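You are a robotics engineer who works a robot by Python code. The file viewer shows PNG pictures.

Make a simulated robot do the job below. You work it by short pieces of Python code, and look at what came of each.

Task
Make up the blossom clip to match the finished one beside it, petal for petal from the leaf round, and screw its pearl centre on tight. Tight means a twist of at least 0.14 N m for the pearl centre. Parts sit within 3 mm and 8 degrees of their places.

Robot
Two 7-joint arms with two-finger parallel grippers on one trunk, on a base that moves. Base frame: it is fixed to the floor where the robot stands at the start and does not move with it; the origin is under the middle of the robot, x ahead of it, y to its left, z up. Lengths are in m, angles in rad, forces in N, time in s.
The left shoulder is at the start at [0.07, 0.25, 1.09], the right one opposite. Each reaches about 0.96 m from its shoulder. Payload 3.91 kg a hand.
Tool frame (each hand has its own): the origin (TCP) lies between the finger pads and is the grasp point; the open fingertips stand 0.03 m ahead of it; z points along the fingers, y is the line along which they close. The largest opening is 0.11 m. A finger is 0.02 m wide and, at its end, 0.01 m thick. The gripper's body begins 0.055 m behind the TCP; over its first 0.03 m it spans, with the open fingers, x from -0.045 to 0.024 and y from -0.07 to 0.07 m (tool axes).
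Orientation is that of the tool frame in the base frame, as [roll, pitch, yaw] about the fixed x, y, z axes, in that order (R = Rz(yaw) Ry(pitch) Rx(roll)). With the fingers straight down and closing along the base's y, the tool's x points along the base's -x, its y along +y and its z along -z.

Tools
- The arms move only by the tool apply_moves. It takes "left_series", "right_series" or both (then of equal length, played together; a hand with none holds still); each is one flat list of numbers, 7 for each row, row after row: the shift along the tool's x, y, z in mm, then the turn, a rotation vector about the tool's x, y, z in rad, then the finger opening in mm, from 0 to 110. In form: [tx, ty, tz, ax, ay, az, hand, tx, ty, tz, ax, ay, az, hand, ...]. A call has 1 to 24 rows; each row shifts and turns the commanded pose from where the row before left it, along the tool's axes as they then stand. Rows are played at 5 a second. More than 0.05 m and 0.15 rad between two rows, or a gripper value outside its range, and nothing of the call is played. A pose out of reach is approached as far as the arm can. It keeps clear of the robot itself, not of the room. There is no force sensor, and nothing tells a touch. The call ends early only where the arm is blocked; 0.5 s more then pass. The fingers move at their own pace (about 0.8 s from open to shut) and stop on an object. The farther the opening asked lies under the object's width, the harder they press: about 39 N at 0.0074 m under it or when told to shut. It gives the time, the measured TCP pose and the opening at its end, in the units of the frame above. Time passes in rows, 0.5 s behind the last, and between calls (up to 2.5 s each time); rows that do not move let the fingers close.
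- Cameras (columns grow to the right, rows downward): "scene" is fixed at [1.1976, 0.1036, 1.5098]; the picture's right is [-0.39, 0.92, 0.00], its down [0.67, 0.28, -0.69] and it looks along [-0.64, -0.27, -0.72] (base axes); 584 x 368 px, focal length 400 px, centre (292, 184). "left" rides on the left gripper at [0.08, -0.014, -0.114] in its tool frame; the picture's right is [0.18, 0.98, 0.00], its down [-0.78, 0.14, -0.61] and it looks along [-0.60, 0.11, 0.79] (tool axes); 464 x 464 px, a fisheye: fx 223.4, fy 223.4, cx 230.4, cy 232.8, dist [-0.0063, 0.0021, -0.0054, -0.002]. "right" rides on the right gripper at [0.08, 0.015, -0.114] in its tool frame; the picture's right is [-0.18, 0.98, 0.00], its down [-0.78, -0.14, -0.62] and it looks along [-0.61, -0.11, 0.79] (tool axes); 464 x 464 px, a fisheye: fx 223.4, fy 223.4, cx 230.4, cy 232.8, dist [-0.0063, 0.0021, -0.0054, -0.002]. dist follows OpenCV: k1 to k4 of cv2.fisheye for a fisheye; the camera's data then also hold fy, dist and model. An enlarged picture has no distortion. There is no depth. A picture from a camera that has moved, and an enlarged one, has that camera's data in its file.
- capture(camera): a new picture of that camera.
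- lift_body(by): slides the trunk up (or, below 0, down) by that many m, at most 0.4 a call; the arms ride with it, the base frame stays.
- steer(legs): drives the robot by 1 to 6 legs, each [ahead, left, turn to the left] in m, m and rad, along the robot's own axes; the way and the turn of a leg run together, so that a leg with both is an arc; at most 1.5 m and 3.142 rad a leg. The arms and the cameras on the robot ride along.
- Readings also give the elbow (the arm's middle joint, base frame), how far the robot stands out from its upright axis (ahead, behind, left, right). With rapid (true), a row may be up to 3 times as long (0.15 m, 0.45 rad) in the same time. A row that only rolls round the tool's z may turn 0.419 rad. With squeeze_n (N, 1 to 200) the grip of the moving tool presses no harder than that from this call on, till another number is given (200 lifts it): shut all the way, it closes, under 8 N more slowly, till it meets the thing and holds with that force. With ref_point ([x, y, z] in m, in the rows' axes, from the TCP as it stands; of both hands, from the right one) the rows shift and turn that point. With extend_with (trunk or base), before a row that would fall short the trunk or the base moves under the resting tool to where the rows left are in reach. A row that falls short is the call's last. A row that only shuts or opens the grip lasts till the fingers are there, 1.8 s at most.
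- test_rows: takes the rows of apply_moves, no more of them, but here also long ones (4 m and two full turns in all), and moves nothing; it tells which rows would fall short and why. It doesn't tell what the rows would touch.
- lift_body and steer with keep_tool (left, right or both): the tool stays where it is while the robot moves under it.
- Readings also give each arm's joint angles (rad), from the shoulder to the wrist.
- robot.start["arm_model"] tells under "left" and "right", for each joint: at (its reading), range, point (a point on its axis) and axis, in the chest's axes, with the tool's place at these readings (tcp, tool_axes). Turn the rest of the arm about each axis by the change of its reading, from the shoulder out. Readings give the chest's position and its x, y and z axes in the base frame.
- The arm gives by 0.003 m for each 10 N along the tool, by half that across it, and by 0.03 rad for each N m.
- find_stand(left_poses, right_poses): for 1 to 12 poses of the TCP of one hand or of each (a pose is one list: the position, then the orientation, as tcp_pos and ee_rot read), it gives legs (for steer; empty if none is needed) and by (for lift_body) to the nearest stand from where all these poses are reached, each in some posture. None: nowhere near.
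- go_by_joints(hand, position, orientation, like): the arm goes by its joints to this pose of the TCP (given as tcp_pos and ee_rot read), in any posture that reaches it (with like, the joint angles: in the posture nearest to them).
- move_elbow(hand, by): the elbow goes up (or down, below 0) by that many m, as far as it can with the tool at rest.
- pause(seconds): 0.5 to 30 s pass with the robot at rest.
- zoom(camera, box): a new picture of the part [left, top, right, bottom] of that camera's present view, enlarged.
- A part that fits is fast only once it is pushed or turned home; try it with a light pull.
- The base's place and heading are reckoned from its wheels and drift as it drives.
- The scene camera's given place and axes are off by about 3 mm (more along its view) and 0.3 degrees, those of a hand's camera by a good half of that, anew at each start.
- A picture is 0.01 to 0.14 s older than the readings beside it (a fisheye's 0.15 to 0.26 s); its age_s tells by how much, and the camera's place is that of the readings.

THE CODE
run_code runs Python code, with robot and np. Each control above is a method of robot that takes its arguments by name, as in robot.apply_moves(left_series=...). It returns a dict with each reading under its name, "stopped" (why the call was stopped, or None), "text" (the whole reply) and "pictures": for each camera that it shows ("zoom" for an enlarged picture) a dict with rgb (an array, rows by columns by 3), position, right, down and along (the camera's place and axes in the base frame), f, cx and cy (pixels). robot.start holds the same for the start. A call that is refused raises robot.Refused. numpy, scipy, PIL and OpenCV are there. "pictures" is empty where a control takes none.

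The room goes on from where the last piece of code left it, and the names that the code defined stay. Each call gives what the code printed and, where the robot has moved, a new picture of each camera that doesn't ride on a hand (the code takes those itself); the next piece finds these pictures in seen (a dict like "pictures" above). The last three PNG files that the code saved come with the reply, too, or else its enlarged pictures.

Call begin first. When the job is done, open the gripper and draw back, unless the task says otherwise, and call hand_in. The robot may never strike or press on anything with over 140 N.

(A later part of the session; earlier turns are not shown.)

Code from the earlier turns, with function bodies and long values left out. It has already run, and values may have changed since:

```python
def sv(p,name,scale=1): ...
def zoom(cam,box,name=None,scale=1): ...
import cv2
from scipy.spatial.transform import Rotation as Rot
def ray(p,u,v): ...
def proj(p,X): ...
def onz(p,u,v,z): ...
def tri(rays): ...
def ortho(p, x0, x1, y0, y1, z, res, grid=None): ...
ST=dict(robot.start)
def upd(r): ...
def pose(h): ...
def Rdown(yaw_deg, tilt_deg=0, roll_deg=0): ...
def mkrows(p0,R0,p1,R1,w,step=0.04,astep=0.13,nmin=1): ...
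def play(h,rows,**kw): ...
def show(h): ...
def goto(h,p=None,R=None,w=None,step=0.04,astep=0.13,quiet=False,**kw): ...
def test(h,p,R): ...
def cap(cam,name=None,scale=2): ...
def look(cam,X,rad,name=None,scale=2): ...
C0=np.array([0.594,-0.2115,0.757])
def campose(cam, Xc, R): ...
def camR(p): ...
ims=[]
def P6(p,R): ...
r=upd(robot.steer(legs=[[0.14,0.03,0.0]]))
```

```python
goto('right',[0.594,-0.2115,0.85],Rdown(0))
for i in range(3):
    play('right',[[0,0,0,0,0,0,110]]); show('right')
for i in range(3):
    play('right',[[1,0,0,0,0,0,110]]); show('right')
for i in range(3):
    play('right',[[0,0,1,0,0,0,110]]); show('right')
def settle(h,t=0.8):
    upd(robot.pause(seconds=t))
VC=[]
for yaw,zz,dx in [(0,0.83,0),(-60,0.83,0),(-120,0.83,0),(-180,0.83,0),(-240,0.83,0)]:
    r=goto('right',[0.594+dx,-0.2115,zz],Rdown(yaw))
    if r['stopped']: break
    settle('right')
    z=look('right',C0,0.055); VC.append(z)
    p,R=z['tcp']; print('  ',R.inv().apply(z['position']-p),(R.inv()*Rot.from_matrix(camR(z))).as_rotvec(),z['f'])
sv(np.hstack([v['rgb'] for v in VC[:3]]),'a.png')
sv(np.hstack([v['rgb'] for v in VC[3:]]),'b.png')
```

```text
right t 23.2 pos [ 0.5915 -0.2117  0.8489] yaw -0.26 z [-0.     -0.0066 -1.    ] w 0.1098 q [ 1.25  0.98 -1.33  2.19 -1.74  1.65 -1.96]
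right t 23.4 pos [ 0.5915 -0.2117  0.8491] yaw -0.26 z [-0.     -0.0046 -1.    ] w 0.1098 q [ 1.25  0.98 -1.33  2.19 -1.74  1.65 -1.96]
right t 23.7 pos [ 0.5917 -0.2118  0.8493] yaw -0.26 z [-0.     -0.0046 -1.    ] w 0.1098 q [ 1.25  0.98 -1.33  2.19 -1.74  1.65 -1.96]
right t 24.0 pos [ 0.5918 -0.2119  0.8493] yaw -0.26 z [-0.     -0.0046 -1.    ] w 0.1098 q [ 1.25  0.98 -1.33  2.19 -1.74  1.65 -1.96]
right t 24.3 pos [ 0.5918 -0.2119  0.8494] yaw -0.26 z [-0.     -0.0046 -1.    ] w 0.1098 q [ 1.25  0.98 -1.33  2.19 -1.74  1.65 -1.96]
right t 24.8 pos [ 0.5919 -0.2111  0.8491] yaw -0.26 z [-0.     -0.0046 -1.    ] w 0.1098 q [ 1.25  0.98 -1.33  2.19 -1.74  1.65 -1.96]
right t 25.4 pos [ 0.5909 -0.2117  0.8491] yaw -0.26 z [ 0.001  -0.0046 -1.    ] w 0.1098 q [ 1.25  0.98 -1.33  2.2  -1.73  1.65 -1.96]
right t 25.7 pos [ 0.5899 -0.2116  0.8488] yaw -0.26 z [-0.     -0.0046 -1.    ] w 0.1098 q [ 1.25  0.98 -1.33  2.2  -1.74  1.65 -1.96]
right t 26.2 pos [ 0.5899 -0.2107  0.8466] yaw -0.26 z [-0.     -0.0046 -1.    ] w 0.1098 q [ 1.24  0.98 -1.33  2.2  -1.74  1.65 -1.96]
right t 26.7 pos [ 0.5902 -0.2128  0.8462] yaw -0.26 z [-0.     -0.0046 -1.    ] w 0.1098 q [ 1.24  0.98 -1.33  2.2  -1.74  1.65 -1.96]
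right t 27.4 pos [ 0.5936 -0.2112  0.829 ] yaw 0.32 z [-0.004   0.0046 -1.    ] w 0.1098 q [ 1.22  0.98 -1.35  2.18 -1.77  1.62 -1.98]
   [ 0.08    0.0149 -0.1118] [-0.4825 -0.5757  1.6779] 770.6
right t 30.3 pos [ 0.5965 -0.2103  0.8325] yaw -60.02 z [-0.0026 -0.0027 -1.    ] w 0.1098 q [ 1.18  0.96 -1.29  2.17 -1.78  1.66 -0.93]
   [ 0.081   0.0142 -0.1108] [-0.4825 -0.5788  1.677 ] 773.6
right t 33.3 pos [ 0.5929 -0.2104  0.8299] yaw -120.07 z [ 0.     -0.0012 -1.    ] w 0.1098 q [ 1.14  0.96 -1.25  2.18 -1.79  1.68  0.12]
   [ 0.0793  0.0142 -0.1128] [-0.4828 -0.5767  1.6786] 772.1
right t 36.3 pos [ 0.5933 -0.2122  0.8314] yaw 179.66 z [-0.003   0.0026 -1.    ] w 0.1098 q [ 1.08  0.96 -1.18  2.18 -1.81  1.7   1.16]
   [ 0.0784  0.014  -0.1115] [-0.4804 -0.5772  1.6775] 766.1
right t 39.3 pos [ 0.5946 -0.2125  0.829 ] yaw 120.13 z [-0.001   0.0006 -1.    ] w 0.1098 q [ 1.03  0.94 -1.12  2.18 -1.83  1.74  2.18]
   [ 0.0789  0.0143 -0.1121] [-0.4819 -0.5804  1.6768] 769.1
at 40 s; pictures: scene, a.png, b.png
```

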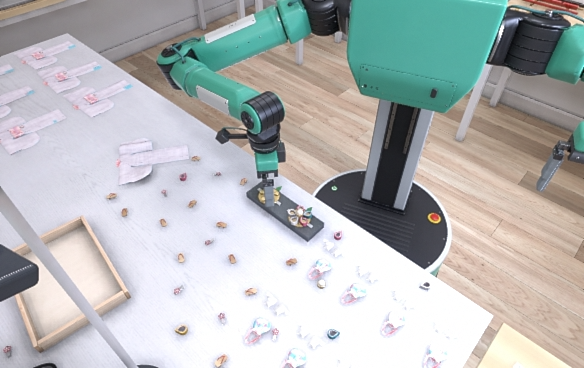

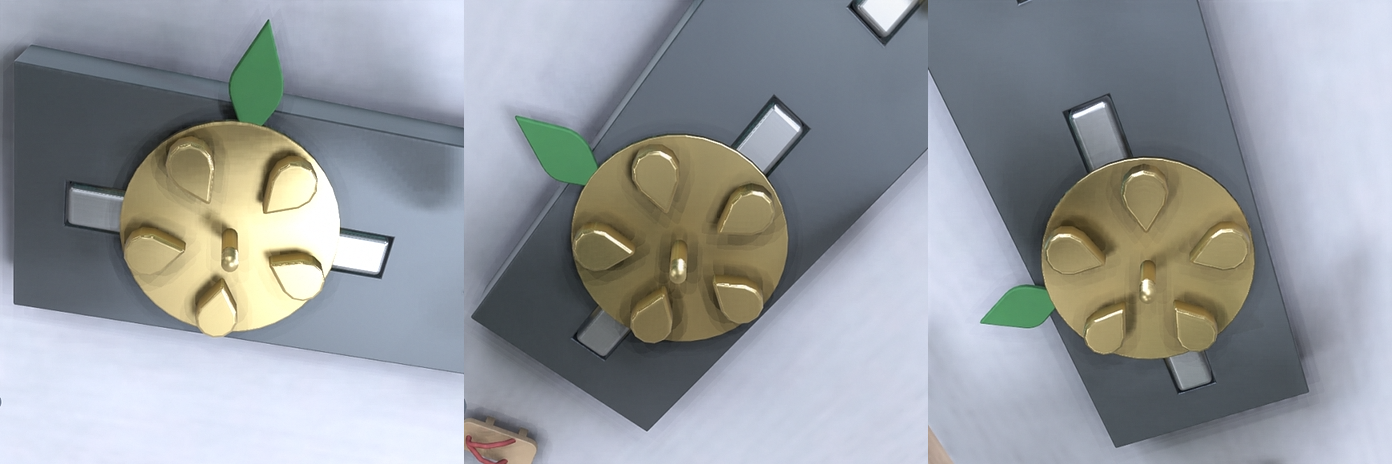

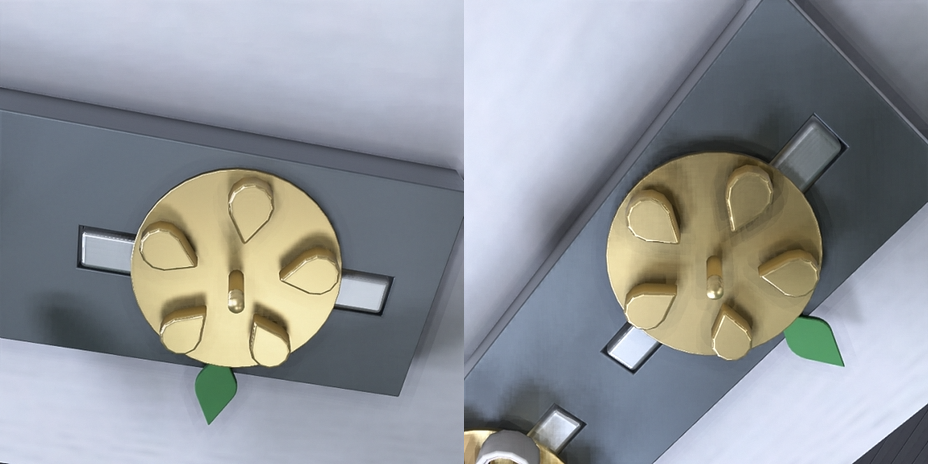

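```python
from scipy.optimize import least_squares
obs=[{'s1':(67,181),'s2':(66,225),'s3':(393,237),'s4':(382,277),'lf':(269,19),'h1':(14,62),'h2':(14,303)},
{'s1':(571-464,338),'s2':(605-464,358),'s3':(774-464,95),'s4':(810-464,129),'h1':(471-464,316),'h2':(647-464,430),'lf':(516-464,116)},
{'s1':(1179-928,393),'s2':(1215-928,382),'s3':(1063-928,110),'s4':(1110-928,94),'h1':(1116-928,447),'h2':(1309-928,392),'lf':(981-928,323)},
{'s1':(388,316),'s2':(394,276),'s3':(78,267),'s4':(79,225),'h1':(400,395),'lf':(209,424)},
{'s1':(848-464,146),'s2':(813-464,113),'s3':(634-464,373),'s4':(601-464,351),'lf':(844-464,366)}]
def patches(views,obs,r=12,s=6):
    names=sorted({k for o in obs for k in o})
    rows=[]
    for v,o in zip(views,obs):
        row=[]
        for n in names:
            if n in o:
                u,w=o[n]
                M=np.array([[1/s,0,u-r-0.5+0.5/s],[0,1/s,w-r-0.5+0.5/s]])
                im=cv2.warpAffine(v['rgb'],M,(2*r*s,2*r*s),flags=cv2.INTER_CUBIC|cv2.WARP_INVERSE_MAP)
                cv2.drawMarker(im,(r*s,r*s),(255,0,0),cv2.MARKER_CROSS,10,1)
                cv2.putText(im,n,(2,12),0,0.45,(255,255,0),1)
            else: im=np.zeros((2*r*s,2*r*s,3),np.uint8)
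            row.append(im)
        rows.append(np.hstack(row))
    return np.vstack(rows)
sv(patches(VC,obs),'a.png')
def corr(p,m):
    q=dict(p); Rm=camR(p); Rn=Rm@Rot.from_rotvec(m[3:6]).as_matrix()
    q['position']=np.array(p['position'])+Rm@m[:3]; q['right'],q['down'],q['along']=Rn[:,0],Rn[:,1],Rn[:,2]
    return q
def BA(views,obs,prior=True):
    names=sorted({k for o in obs for k in o})
    X0=np.array([tri([ray(v,*o[n]) for v,o in zip(views,obs) if n in o])[0] for n in names])
    def f(x):
        m=x[:6]; X=x[6:].reshape(-1,3); res=[]
        for v,o in zip(views,obs):
            q=corr(v,m)
            for n in o: res+=list(proj(q,X[names.index(n)])[0]-o[n])
        return np.r_[res,m[:3]/0.002*0.7,m[3:]/0.003*0.7]
    s=least_squares(f,np.r_[np.zeros(6),X0.ravel()],x_scale=1e-3)
    print('mount',s.x[:6],'rms',np.sqrt(np.mean(s.fun[:-6]**2)))
    return s.x[:6],dict(zip(names,s.x[6:].reshape(-1,3))),s
m,PT,s=BA(VC,obs); print(PT); print(np.round(s.fun,1))
```

```text
mount [ 0.001  -0.0005 -0.0002  0.003  -0.0033 -0.0061] rms 1.5480902341680125
{'h1': array([ 0.5418, -0.2521,  0.7518]), 'h2': array([ 0.5993, -0.2734,  0.7509]), 'lf': array([ 0.5431, -0.1947,  0.7543]), 's1': array([ 0.5694, -0.2488,  0.7526]), 's2': array([ 0.5802, -0.2522,  0.7521]), 's3': array([ 0.5978, -0.1704,  0.7523]), 's4': array([ 0.6086, -0.1743,  0.7527])}
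[-0.4 -0.1  0.9 -0.7  1.9  0.4  0.2  1.7  1.2  1.1  1.5 -1.2  0.  -1.   0.5  2.1  0.7  2.4  0.9  1.4  0.9  1.4  0.7  2.2  0.7  2.2 -0.4  1.5 -2.   1.5 -1.9
 -0.6 -2.7  1.5 -4.  -0.2 -1.5  0.3 -1.  -1.  -3.1 -0.9 -3.7 -2.2  0.6 -1.5 -0.3 -2.8  0.4 -2.3  0.9 -1.   0.4 -1.1  1.2 -1.   1.   0.5  1.9 -1.1  2.5 -0.7
  1.7 -1.4  0.4 -0.2 -0.1  0.7 -0.8 -1.4]
at 40 s; pictures: a.png
```

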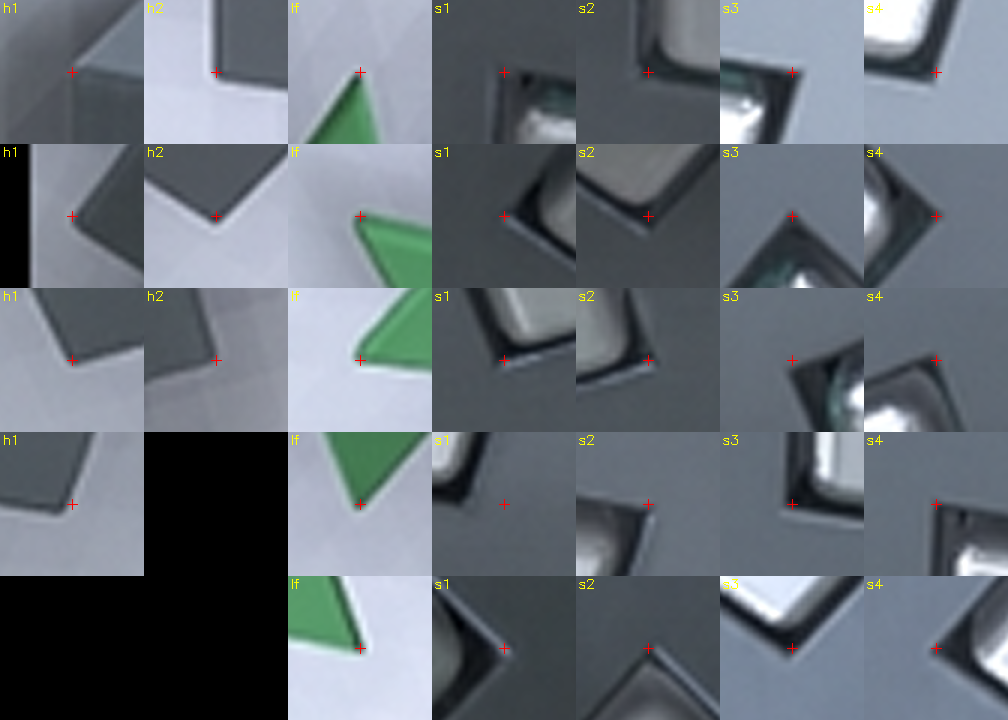

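```python
off=[dict(h1=(.5,-.7),h2=(0,1),lf=(0,0),s1=(-1.5,-1),s2=(-1.2,.5),s3=(1.8,0),s4=(0,2)),
dict(h1=(0,.7),h2=(0,1.2),lf=(-.7,0),s1=(-.3,.5),s2=(0,2.5),s3=(0,0),s4=(.5,0)),
dict(h1=(.3,.7),h2=(0,.5),lf=(-.3,0),s1=(-.3,1.5),s2=(1,1),s3=(-.7,1.7),s4=(-1.5,0)),
dict(h1=(-1.5,1.7),lf=(0,.8),s1=(-6,.3),s2=(.5,.7),s3=(-1.5,1.3),s4=(0,.5)),
dict(lf=(0,.7),s1=(.7,1),s2=(.5,-.3),s3=(0,1.7),s4=(-.5,.3))]
obs2=[{k:tuple(np.add(o[k],d[k])) for k in o} for o,d in zip(obs,off)]
m,PT,s=BA(VC,obs2); print(PT); print(np.round(s.fun,1))
# same with TCP-derived camera poses
rel=[(v['tcp'][1].inv().apply(v['position']-v['tcp'][0]),v['tcp'][1].inv()*Rot.from_matrix(camR(v))) for v in VC]
tm=np.mean([r[0] for r in rel],0); Rm=Rot.concatenate([r[1] for r in rel]).mean()
print(tm,Rm.as_matrix().T)
VT=[]
for v in VC:
    q=dict(v); p,R=v['tcp']; q['position']=p+R.apply(tm); M=(R*Rm).as_matrix(); q['right'],q['down'],q['along']=M.T; VT.append(q)
m2,PT2,s2=BA(VT,obs2)
```

```text
mount [ 0.0011  0.     -0.0002  0.0049 -0.0034 -0.0053] rms 1.3916757438221894
{'h1': array([ 0.5418, -0.2518,  0.7524]), 'h2': array([ 0.5993, -0.2733,  0.7515]), 'lf': array([ 0.5431, -0.1947,  0.7547]), 's1': array([ 0.5692, -0.2485,  0.753 ]), 's2': array([ 0.5802, -0.2524,  0.7528]), 's3': array([ 0.5977, -0.1703,  0.7532]), 's4': array([ 0.6087, -0.1743,  0.7533])}
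[ 1.5  0.4  0.8 -0.   0.8  1.   0.3  0.6  1.   1.   1.4 -0.3 -0.1 -0.9  0.1  1.2  0.2  1.7  0.5  1.3  0.6  1.8  0.1  1.7  0.7  2.  -0.1  1.6 -2.9  0.3 -2.4
 -0.2 -3.3  0.5 -2.8 -0.1 -2.6  0.3 -1.  -0.9 -3.4 -0.5  1.2 -1.4  0.9 -1.7  0.1 -2.4 -0.4 -2.4  1.6 -1.5  0.1 -1.2  0.4 -0.4  0.6  0.3  1.8 -0.8  2.4 -0.1
  1.6 -1.5  0.4  0.  -0.1  1.2 -0.8 -1.2]
[ 0.0795  0.0143 -0.1118] [[-0.1777  0.9841  0.0005]
 [-0.7757 -0.1397 -0.6154]
 [-0.6055 -0.1098  0.7882]]
mount [ 0.0005 -0.0047 -0.0039 -0.0021 -0.0017  0.0025] rms 1.253984221495964
at 40 s; pictures: none, as the robot has not moved
```

```python
def BA2(views,obs,sp=0.0007,sr=0.003,spx=0.5):
    names=sorted({k for o in obs for k in o}); nv=len(views)
    X0=np.array([tri([ray(v,*o[n]) for v,o in zip(views,obs) if n in o])[0] for n in names])
    def f(x):
        m=x[:6]; D=x[6:6+6*nv].reshape(-1,6); X=x[6+6*nv:].reshape(-1,3); res=[]
        for v,o,d in zip(views,obs,D):
            q=corr(v,m+d)
            for n in o: res+=list((proj(q,X[names.index(n)])[0]-o[n])/spx)
        zs=[X[names.index(n)][2] for n in names if n[0] in 'sh' and n[1].isdigit()]
        return np.r_[res,m[:3]/0.0017,m[3:]/0.003,(D[:,:3]/sp).ravel(),(D[:,3:]/sr).ravel(),(np.array(zs)-np.mean(zs))/0.0001]
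    s=least_squares(f,np.r_[np.zeros(6+6*nv),X0.ravel()],x_scale=1e-3)
    n=sum(len(o) for o in obs)*2
    print('mount',s.x[:6],'rms px',np.sqrt(np.mean(s.fun[:n]**2))*spx)
    D=s.x[6:6+6*nv].reshape(-1,6); print(D*1000)
    return s.x[:6],dict(zip(names,s.x[6+6*nv:].reshape(-1,3))),[corr(v,s.x[:6]+d) for v,d in zip(views,D)]
m,PT,VR=BA2(VC,obs2); print(PT)
ims=[ortho(v,0.557,0.622,-0.2445,-0.1795,0.7625,0.00013) for v in VR]
ims.append(np.mean(ims,0).astype(np.uint8))
sv(np.vstack([np.hstack(ims[:3]),np.hstack(ims[3:])]),'a.png')
```

```text
mount [ 0.0007  0.0002  0.0001  0.0015 -0.0019 -0.0017] rms px 0.2429210814477699
[[ 0.0794 -0.0425  0.2945  0.3326 -1.2487 -0.0133]
 [-0.1039  0.3991 -0.4081 -1.1919 -0.3837 -1.1228]
 [-0.2682  0.1545 -0.0016 -0.1188 -2.4974  0.024 ]
 [ 0.1199 -0.1792 -0.7428  1.0136  0.4766  1.594 ]
 [ 0.2838 -0.3057  0.8777  1.5142  1.7787 -2.1424]]
{'h1': array([ 0.5422, -0.2513,  0.7551]), 'h2': array([ 0.5987, -0.2721,  0.7551]), 'lf': array([ 0.5436, -0.195 ,  0.7568]), 's1': array([ 0.5693, -0.2483,  0.7551]), 's2': array([ 0.5801, -0.2522,  0.755 ]), 's3': array([ 0.5976, -0.1709,  0.7551]), 's4': array([ 0.6085, -0.1749,  0.7551])}
at 40 s; pictures: a.png
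```

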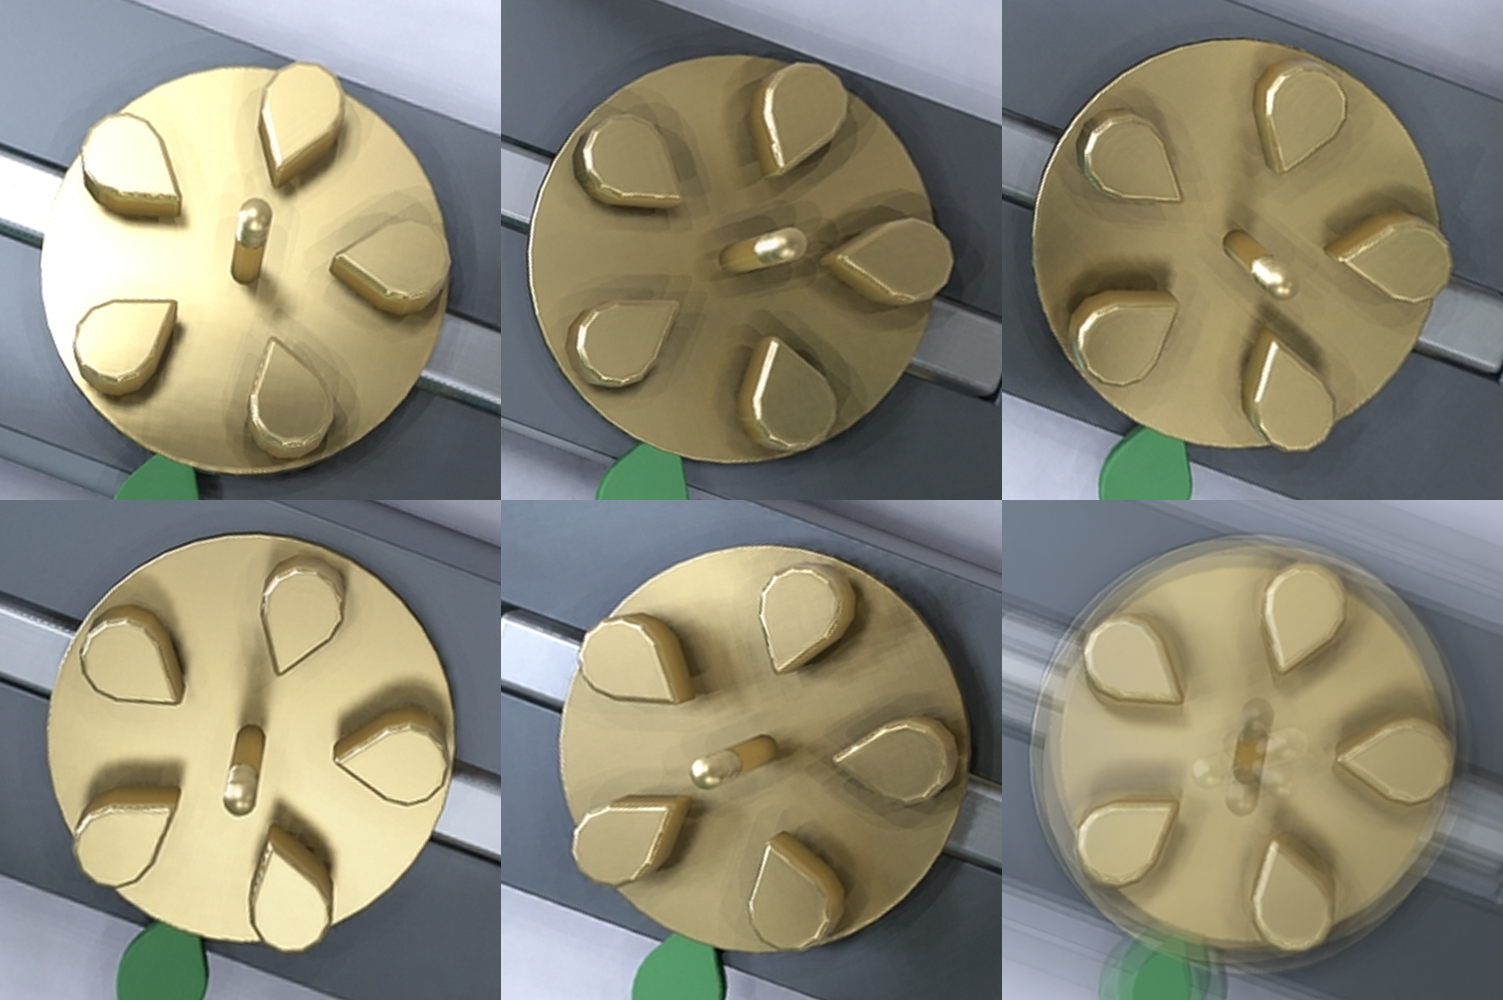

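```python
M0=np.array([0.6255,-0.1135,0.762])
VM=[]
for yaw in (-240,-120,0):
    r=goto('right',[M0[0],M0[1],0.84],Rdown(yaw))
    if r['stopped']: break
    settle('right')
    z=look('right',M0,0.058); VM.append(z)
for v,n in zip(VM,'abc'): sv(v,n+'.png',2)
```

```text
right t 41.2 pos [ 0.6247 -0.1126  0.8392] yaw 119.78 z [ 0.0072  0.0007 -1.    ] w 0.1098 q [ 1.14  0.67 -1.22  2.05 -1.84  1.79  2.34]
right t 45.8 pos [ 0.6264 -0.114   0.8382] yaw -120.12 z [ 0.0001 -0.007  -1.    ] w 0.1098 q [ 1.27  0.69 -1.37  2.04 -1.78  1.69  0.26]
right t 50.4 pos [ 0.6252 -0.1127  0.8413] yaw 0.21 z [ 0.004   0.0056 -1.    ] w 0.1098 q [ 1.36  0.71 -1.47  2.05 -1.73  1.6  -1.82]
at 51 s; pictures: scene, a.png, b.png, c.png
```

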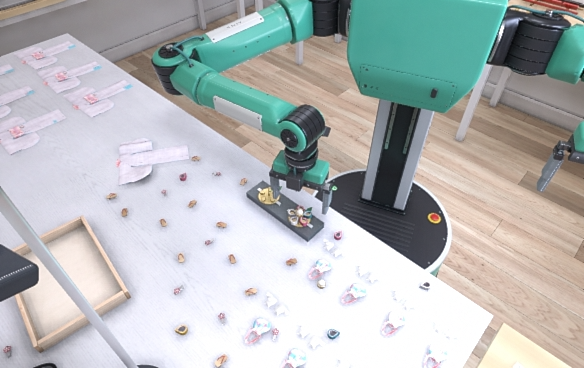

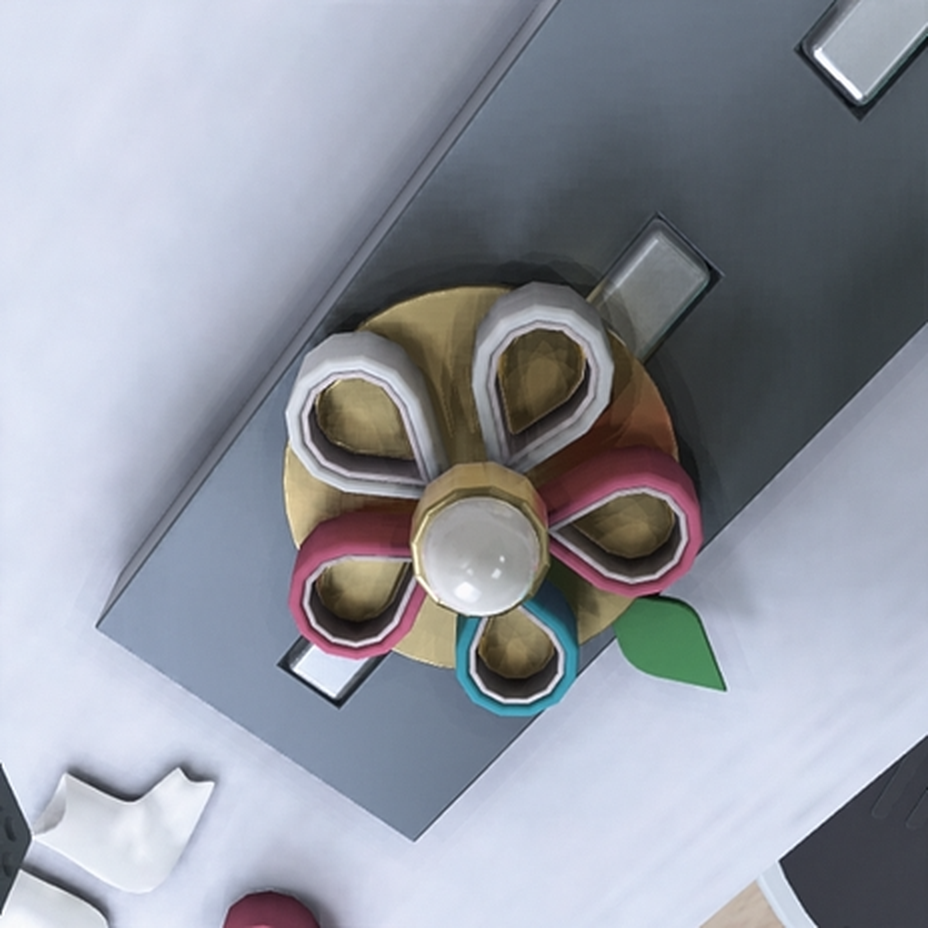

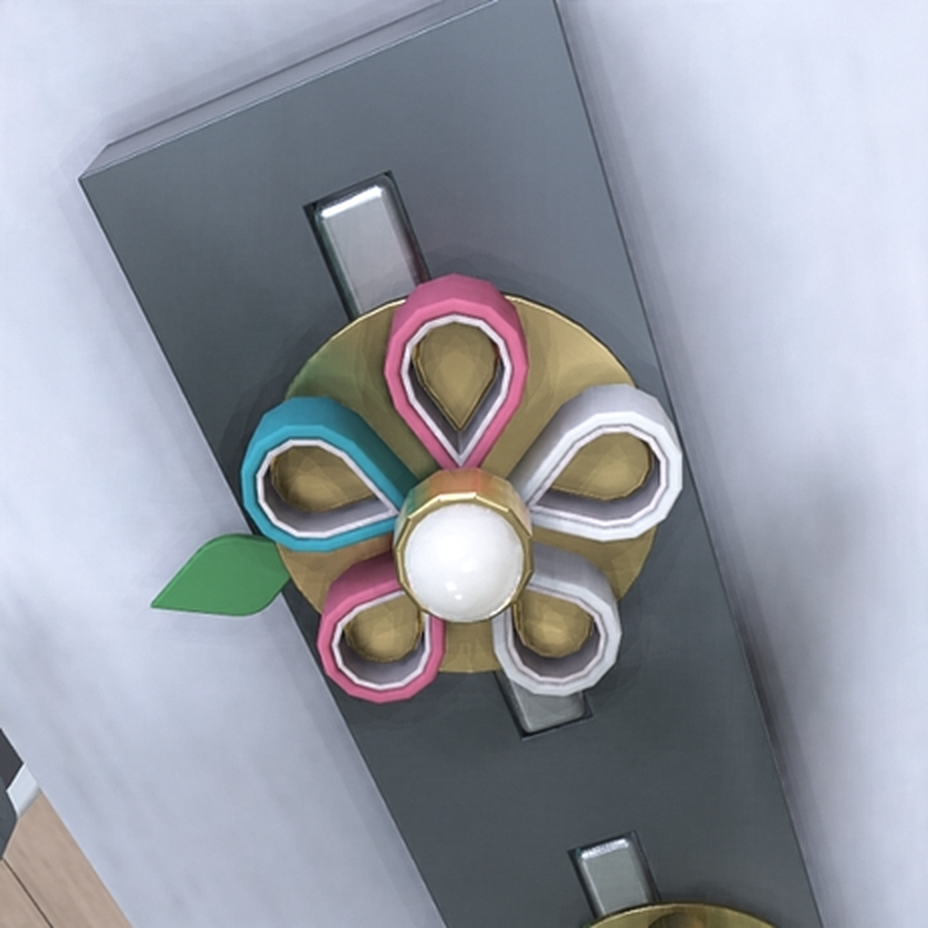

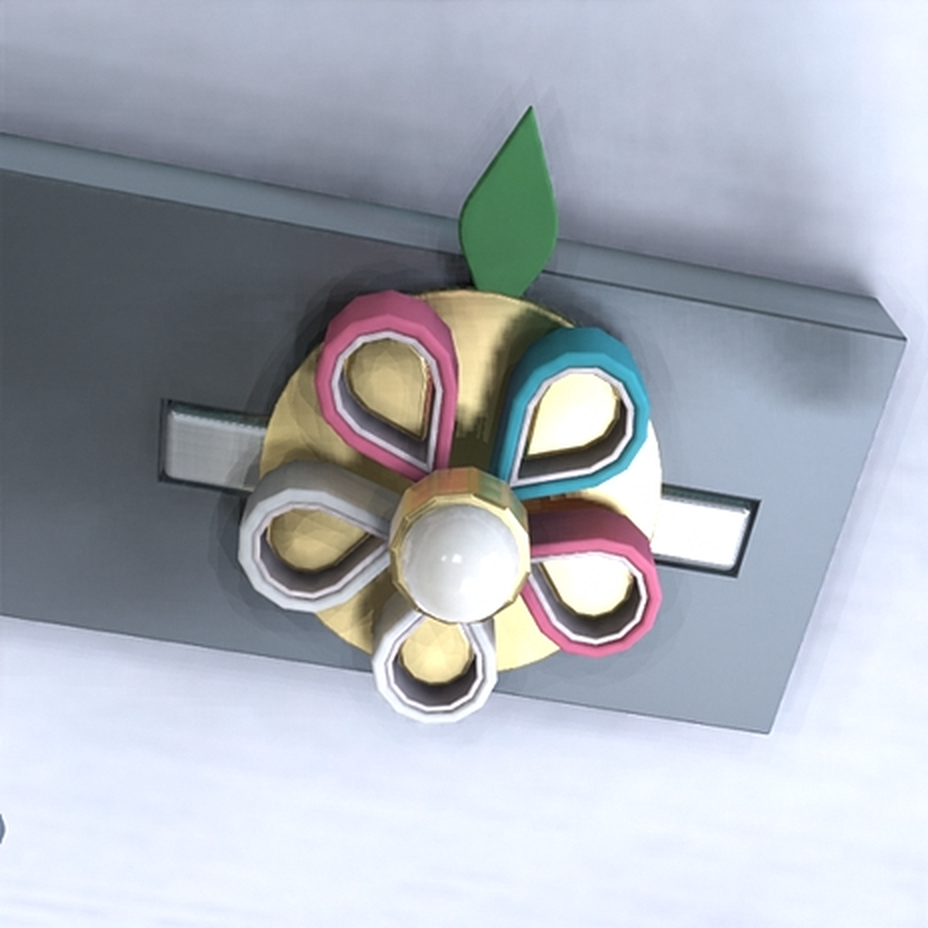

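```python
def half(o): return {k:(v[0]/2,v[1]/2) for k,v in o.items()}
obsM=[half(dict(s3=(859,120),s4=(794,49),s5=(725,275),s6=(657,211),s7=(340,709),s8=(277,664),h3=(414,841),h4=(96,626),l2=(727,690))),
half(dict(s7=(304,206),s8=(391,170),s5=(523,740),s6=(593,716),s3=(568,851),s4=(636,831),h3=(79,180),l2=(151,606),b3=(107,146))),
half(dict(s5=(161,399),s6=(158,481),s7=(761,500),s8=(738,577),h3=(908,339),h4=(769,734),l2=(532,105),b3=(876,298)))]
sv(patches(VM,obsM),'b.png')
m,PT,VR=BA2(VC+VM,obs2+obsM); print(PT)
def stack(views,c,z,h=0.0325,res=0.00013):
    ims=[ortho(v,c[0]-h,c[0]+h,c[1]-h,c[1]+h,z,res) for v in views]
    return ims+[np.mean(ims,0).astype(np.uint8)]
mc=np.mean([PT[k] for k in('s5','s6','s7','s8')],0); cc=np.mean([PT[k] for k in('s1','s2','s3','s4')],0); print(mc,cc)
sv(np.vstack([np.hstack([stack(VR[5:],mc,mc[2]+dz)[-1] for dz in dzs]) for dzs in([0.003,0.008,0.012],[0.014,0.016,0.022])]),'a.png')
```

```text
mount [ 0.0004  0.0008  0.0006  0.0012 -0.0014 -0.0013] rms px 0.23662895695562292
[[ 0.1469 -0.0873  0.2593  0.5305 -1.2522 -0.0274]
 [-0.0749  0.38   -0.4026 -0.987  -0.3997 -1.082 ]
 [-0.1868  0.1225  0.0499  0.0538 -2.4401  0.0207]
 [ 0.1853 -0.2182 -0.7039  1.2141  0.6804  1.4619]
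 [ 0.3821 -0.3398  0.8574  1.7149  1.9246 -2.1398]
 [-0.4471  0.4923 -0.5053 -1.72   -1.3724 -1.8091]
 [-0.0093  0.3081  0.1174 -0.9844  0.9202  0.1929]
 [ 0.0799 -0.5276  0.4332  1.357   0.5272  2.0883]]
{'b3': array([ 0.6152, -0.0539,  0.7387]), 'h1': array([ 0.5427, -0.2509,  0.7568]), 'h2': array([ 0.5986, -0.2715,  0.7569]), 'h3': array([ 0.6152, -0.0539,  0.7569]), 'h4': array([ 0.6711, -0.0747,  0.7569]), 'l2': array([ 0.5799, -0.0972,  0.7583]), 'lf': array([ 0.544 , -0.1952,  0.7586]), 's1': array([ 0.5695, -0.248 ,  0.7569]), 's2': array([ 0.5802, -0.2518,  0.7568]), 's3': array([ 0.5976, -0.1714,  0.7569]), 's4': array([ 0.6083, -0.1753,  0.7569]), 's5': array([ 0.6053, -0.1502,  0.7569]), 's6': array([ 0.6161, -0.1541,  0.7568]), 's7': array([ 0.6336, -0.0736,  0.7569]), 's8': array([ 0.6444, -0.0776,  0.7568])}
[ 0.6249 -0.1139  0.7569] [ 0.5889 -0.2116  0.7569]
at 51 s; pictures: b.png, a.png
```

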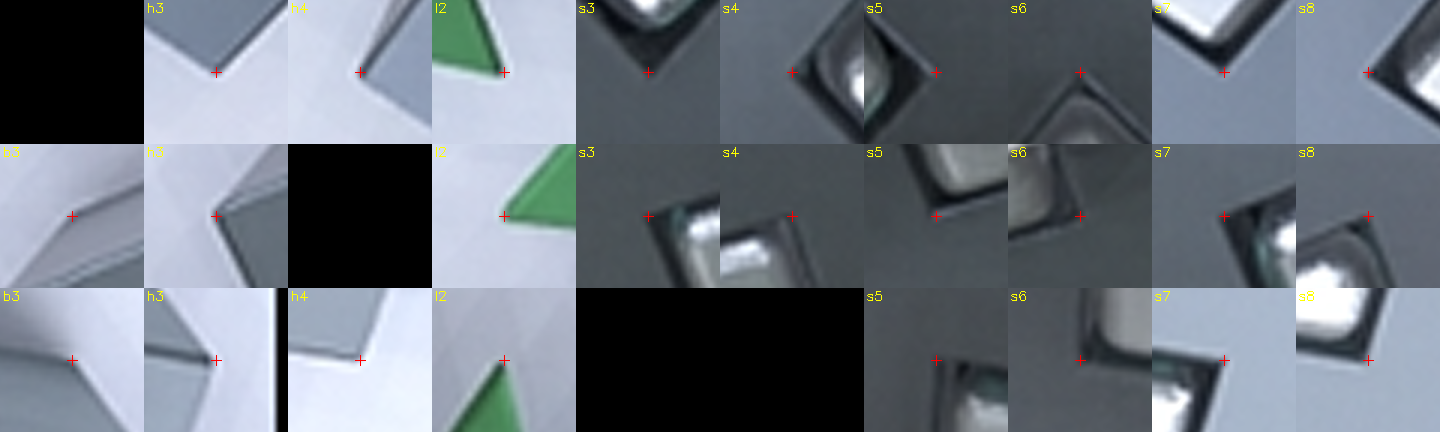

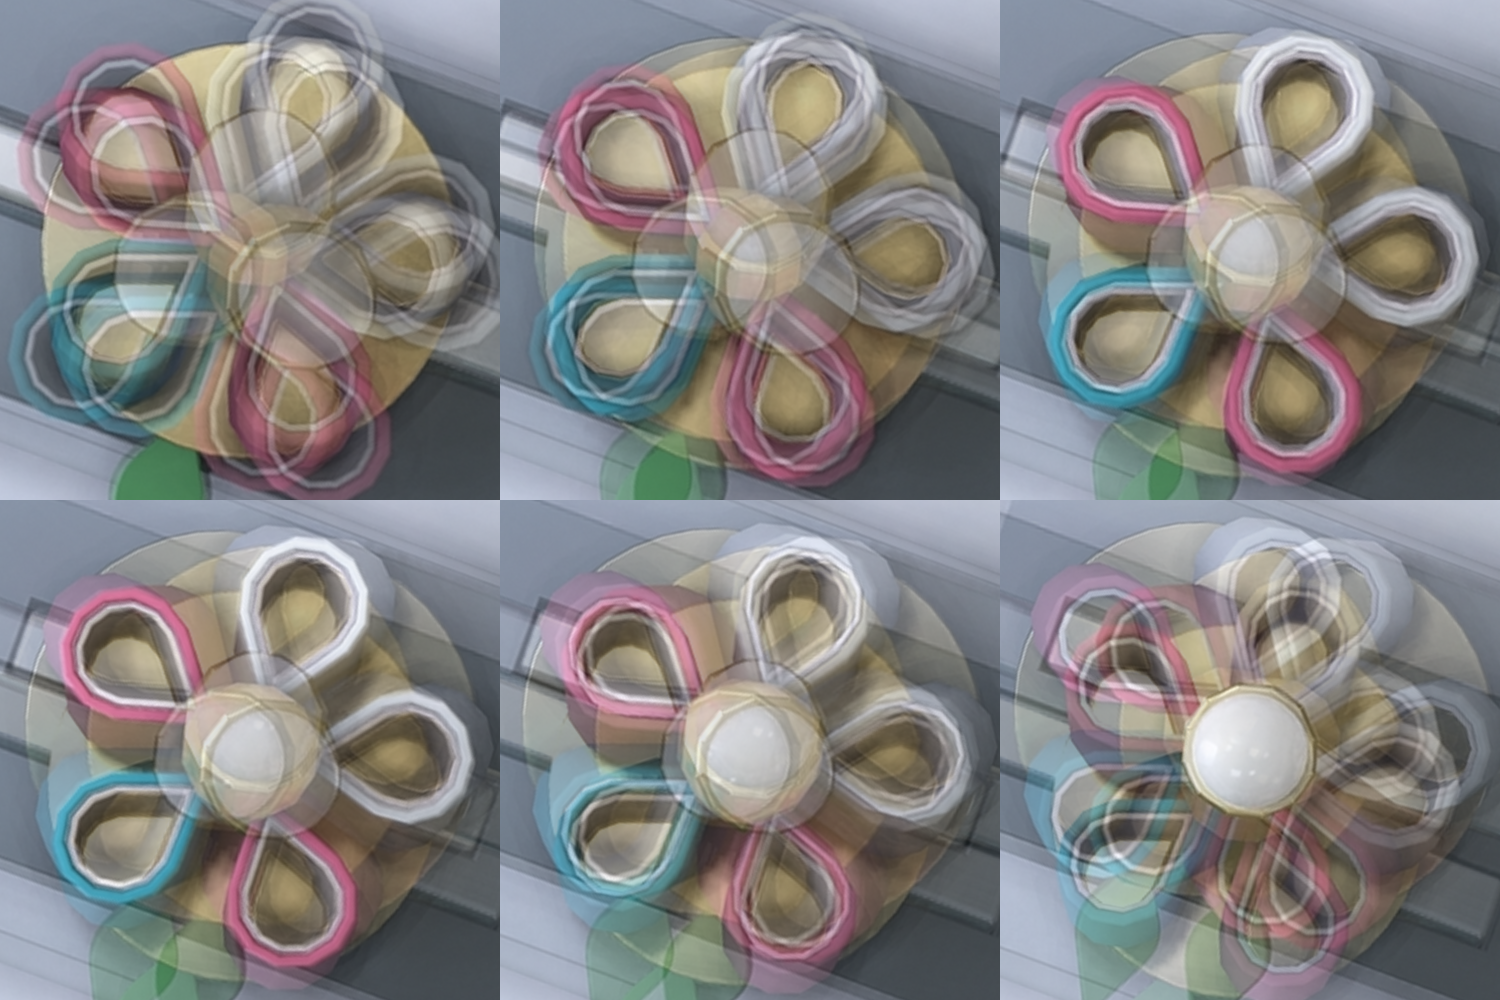

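```python
VX=[]
for yaw,cam in [(0,[0.589,-0.2116,0.94]),(0,[0.49,-0.2116,1.06]),(-180,[0.69,-0.2116,1.06]),(-180,[0.589,-0.2116,0.94]),(-90,[0.589,-0.2116,1.04])]:
    R=Rdown(yaw); p=campose('right',cam,R)
    if yaw==-180 and len(VX)==2: goto('right',p,Rdown(-90),quiet=True)
    r=goto('right',p,R)
    if r['stopped']: break
    settle('right')
    z=look('right',[0.589,-0.2116,0.756],0.058); VX.append(z)
def grayf(im): 
    g=cv2.cvtColor(im,cv2.COLOR_RGB2GRAY).astype(np.float32); return np.log(g+15)
def gradm(im,s=1.5):
    g=cv2.GaussianBlur(grayf(im),(0,0),s); gx=cv2.Sobel(g,cv2.CV_32F,1,0); gy=cv2.Sobel(g,cv2.CV_32F,0,1)
    return np.sqrt(np.hypot(gx,gy)+1e-3)
RES=0.0001
def opatch(v,X,n): 
    return ortho(v,X[0]-n*RES-RES/2,X[0]+n*RES,X[1]-n*RES-RES/2,X[1]+n*RES,X[2],RES)
def inview(v,X,mg=8):
    u=proj(v,X)[0]; H,Wd=v['rgb'].shape[:2]; return mg<u[0]<Wd-mg and mg<u[1]<H-mg
def mktemplates(VR,OBS,PT,n=30):
    T={}
    for k,X in PT.items():
        T[k]=[opatch(v,X,n) for v,o in zip(VR,OBS) if k in o and inview(v,X,14)]
    return T
TP=mktemplates(VR,obs2+obsM,PT)
def match(v,names=None,search=0.004,thr=0.55,blur=1.5):
    o={};sc={}; n=30; ns=int(search/RES)
    for k,X in PT.items():
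        if names and k not in names: continue
        if k not in TP or not TP[k] or k[0]=='b' or not inview(v,X,6): continue
        G=gradm(opatch(v,X,n+ns),blur)
        S=np.mean([cv2.matchTemplate(G,gradm(t,blur),cv2.TM_CCOEFF_NORMED) for t in TP[k]],0)
        i,j=np.unravel_index(np.argmax(S),S.shape)
        if S[i,j]>thr and 0<i<2*ns and 0<j<2*ns:
            di=0.5*(S[i-1,j]-S[i+1,j])/(S[i-1,j]-2*S[i,j]+S[i+1,j]); dj=0.5*(S[i,j-1]-S[i,j+1])/(S[i,j-1]-2*S[i,j]+S[i,j+1])
            o[k]=tuple(proj(v,X-np.array([(i+di-ns)*RES,(j+dj-ns)*RES,0]))[0]); sc[k]=round(float(S[i,j]),2)
    return o,sc
obsX=[]
for v in VX:
    o,sc=match(corr(v,m)); print(sc); obsX.append(o)
sv(patches(VX,obsX),'a.png')
```

```text
right t 52.4 pos [ 0.6709 -0.227   0.8269] yaw 0.15 z [-0.002   0.0036 -1.    ] w 0.1098 q [ 1.35  0.92 -1.47  1.94 -1.72  1.54 -2.13]
right t 54.4 pos [ 0.5695 -0.2247  0.9447] yaw 0.09 z [-0.001  -0.0006 -1.    ] w 0.1098 q [ 1.55  1.05 -1.36  2.26 -1.46  1.72 -1.93]
right t 61.3 pos [ 0.6085 -0.1953  0.9475] yaw -179.60 z [-0.001  -0.0036 -1.    ] w 0.1098 q [ 1.63  0.93 -1.45  2.13 -1.46  1.69  1.2 ]
right t 63.4 pos [ 0.5093 -0.1961  0.825 ] yaw 179.88 z [ 0.003  -0.0026 -1.    ] w 0.1098 q [ 1.39  1.03 -1.6   2.42 -1.78  1.52  1.4 ]
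right t 67.2 pos [ 0.572  -0.2926  0.9254] yaw -89.99 z [-0.0036 -0.     -1.    ] w 0.1098 q [ 1.54  1.23 -1.46  2.24 -1.53  1.64 -0.57]
{'h1': 0.64, 'h2': 0.83, 'lf': 0.88, 's1': 0.88, 's2': 0.84, 's3': 0.89, 's4': 0.88, 's5': 0.84, 's6': 0.79}
{'h2': 0.87, 'lf': 0.87, 's1': 0.87, 's2': 0.84, 's3': 0.9, 's4': 0.88, 's6': 0.79}
{'h1': 0.67, 'lf': 0.88, 's1': 0.91, 's2': 0.85, 's3': 0.9, 's4': 0.88}
{'h1': 0.63, 'h2': 0.87, 'lf': 0.87, 's1': 0.9, 's2': 0.85, 's3': 0.89, 's4': 0.88, 's5': 0.82, 's6': 0.77}
{'h1': 0.64, 'lf': 0.88, 's1': 0.88, 's2': 0.83, 's3': 0.89, 's4': 0.87}
at 68 s; pictures: scene, a.png
```

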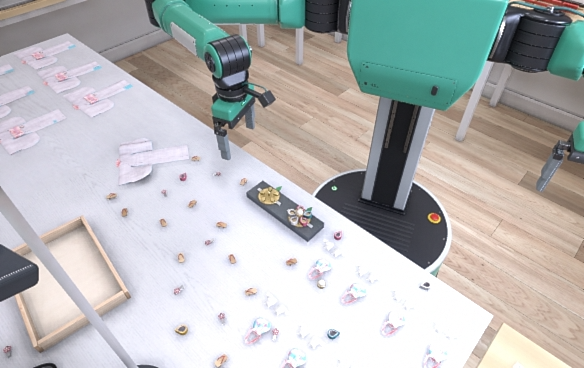

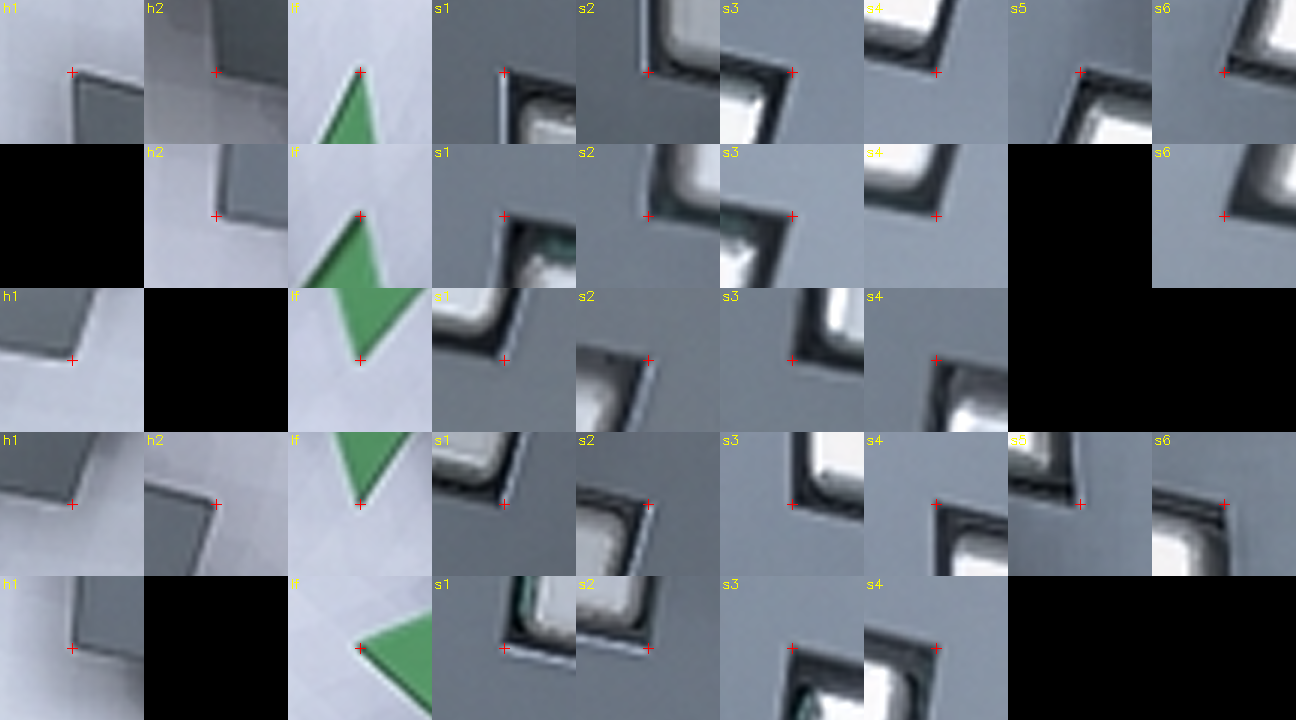

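```python
ALLV=VC+VM+VX; ALLO=obs2+obsM+obsX
m,PT,VR=BA2(ALLV,ALLO); print(PT)
MR=m.copy()
TP=mktemplates(VR,ALLO,PT)
mc=np.mean([PT[k] for k in('s5','s6','s7','s8')],0); cc=np.mean([PT[k] for k in('s1','s2','s3','s4')],0); print(mc,cc)
d=PT['h3']-PT['h1']; print(np.linalg.norm(d),np.degrees(np.arctan2(d[1],d[0])),np.linalg.norm(PT['h2']-PT['h1']))
# where is the TCP in corrected camera frames
rel=[(v['tcp'][1].inv().apply(corr(v,MR)['position']-v['tcp'][0]),v['tcp'][1].inv()*Rot.from_matrix(camR(corr(v,MR)))) for v in ALLV]
print(np.mean([r[0] for r in rel],0),np.std([r[0] for r in rel],0))
rel2=[(v['tcp'][1].inv().apply(v['position']-v['tcp'][0]),v['tcp'][1].inv()*Rot.from_matrix(camR(v))) for v in VR]
print(np.mean([r[0] for r in rel2],0),np.std([r[0] for r in rel2],0))
def focus(views,c,dzs,mask=None,h=0.03):
    out=[]
    for dz in dzs:
        G=np.array([gradm(im,1.0) for im in stack(views,c,c[2]+dz,h,0.00012)[:-1]])
        G-=G.mean((1,2),keepdims=True)
        out.append((G.mean(0)**2).mean()*1000)
    return np.c_[np.array(dzs)*1000,out].T
print(focus(VR[:5],cc,np.arange(0.001,0.010,0.0005)))
print(focus(VR[5:8],mc,np.arange(0.010,0.016,0.0005)))
```

```text
mount [ 0.0004  0.0008  0.0006  0.0012 -0.0012 -0.0013] rms px 0.2136910828113494
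[[ 0.071  -0.0914  0.2818  0.7282 -1.3089  0.239 ]
 [-0.0218  0.4063 -0.3224 -0.9861 -0.7618 -0.9742]
 [-0.1209  0.0781  0.1332 -0.2389 -2.4081  0.3187]
 [ 0.2002 -0.2531 -0.6486  1.3189  1.1487  1.8074]
 [ 0.4775 -0.373   0.9144  2.1632  1.8135 -2.0284]
 [-0.3867  0.4068 -0.553  -1.3842 -1.5162 -1.4754]
 [ 0.1113  0.3262  0.1945 -1.0059  0.9232  0.6296]
 [ 0.0506 -0.5168  0.4631  1.3299  0.1779  2.032 ]
 [-0.0963 -0.3391 -0.4247  1.5418  0.1998  0.1714]
 [ 0.0934  0.3672 -0.0112 -1.8223  1.2329 -0.9426]
 [-0.3274  0.0771  0.1316 -0.3504 -2.313   0.1105]
 [-0.1932 -0.3159  0.3442  0.0464  0.2103 -0.8485]
 [ 0.2047  0.3648 -0.3937 -0.094   1.4291 -0.3805]]
{'b3': array([ 0.6152, -0.054 ,  0.7387]), 'h1': array([ 0.5426, -0.251 ,  0.7568]), 'h2': array([ 0.5986, -0.2716,  0.7568]), 'h3': array([ 0.6152, -0.054 ,  0.7569]), 'h4': array([ 0.6712, -0.0749,  0.7569]), 'l2': array([ 0.5799, -0.0974,  0.7583]), 'lf': array([ 0.544 , -0.1953,  0.7586]), 's1': array([ 0.5694, -0.2481,  0.7569]), 's2': array([ 0.5802, -0.2519,  0.7568]), 's3': array([ 0.5976, -0.1715,  0.7569]), 's4': array([ 0.6083, -0.1754,  0.7569]), 's5': array([ 0.6053, -0.1504,  0.7569]), 's6': array([ 0.6162, -0.1542,  0.7568]), 's7': array([ 0.6336, -0.0738,  0.7569]), 's8': array([ 0.6445, -0.0778,  0.7568])}
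[ 0.6249 -0.114   0.7569] [ 0.5889 -0.2117  0.7569]
0.20994571181375432 69.76982499483147 0.05960605223138523
[ 0.0784  0.0147 -0.1118] [0.0008 0.0006 0.0007]
[ 0.0784  0.0147 -0.1118] [0.0007 0.0005 0.0006]
[[ 1.      1.5     2.      2.5     3.      3.5     4.      4.5     5.      5.5     6.      6.5     7.      7.5     8.      8.5     9.      9.5   ]
 [26.5897 28.3624 30.9542 32.6783 30.7542 28.0239 26.1584 24.9799 24.4067 24.1953 23.9257 23.5699 23.4272 23.529  23.988  23.3986 22.2195 20.3858]]
[[10.     10.5    11.     11.5    12.     12.5    13.     13.5    14.     14.5    15.     15.5   ]
 [46.1701 45.984  46.0961 46.7906 47.5658 49.2407 55.094  56.3108 52.8933 49.6365 47.1939 46.5783]]
at 68 s; pictures: none, as the robot has not moved
```

```python
goto('right',[0.60,-0.35,0.90],Rdown(-90))
FV=[]
for w in (80,40,0):
    goto('right',w=w); settle('right',1.0)
    p,R=pose('right')
    z=look('right',p+R.apply([0,0,0.025]),max(w/2000+0.012,0.028)); z['w']=ST['right_width']; FV.append(z); print(z['w'],z['f'])
for v,n in zip(FV,'abc'): sv(v,n+'.png',2)
```

```text
right t 68.9 pos [ 0.6041 -0.3478  0.8998] yaw -90.05 z [ 0.0016  0.004  -1.    ] w 0.1098 q [ 1.48  1.3  -1.47  2.11 -1.58  1.59 -0.76]
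right t 69.5 pos [ 0.6037 -0.3477  0.9004] yaw -90.05 z [ 0.0004  0.004  -1.    ] w 0.08 q [ 1.48  1.3  -1.47  2.11 -1.58  1.59 -0.76]
0.08 657.4
right t 71.3 pos [ 0.603  -0.3482  0.901 ] yaw -90.05 z [ 0.0004  0.004  -1.    ] w 0.04 q [ 1.48  1.29 -1.47  2.11 -1.58  1.59 -0.76]
0.04 1123.5
right t 73.1 pos [ 0.6031 -0.3486  0.9011] yaw -89.99 z [-0.0026  0.005  -1.    ] w 0.0002 q [ 1.48  1.29 -1.47  2.11 -1.58  1.59 -0.76]
0.0002 1289.0
at 74 s; pictures: scene, a.png, b.png, c.png
```

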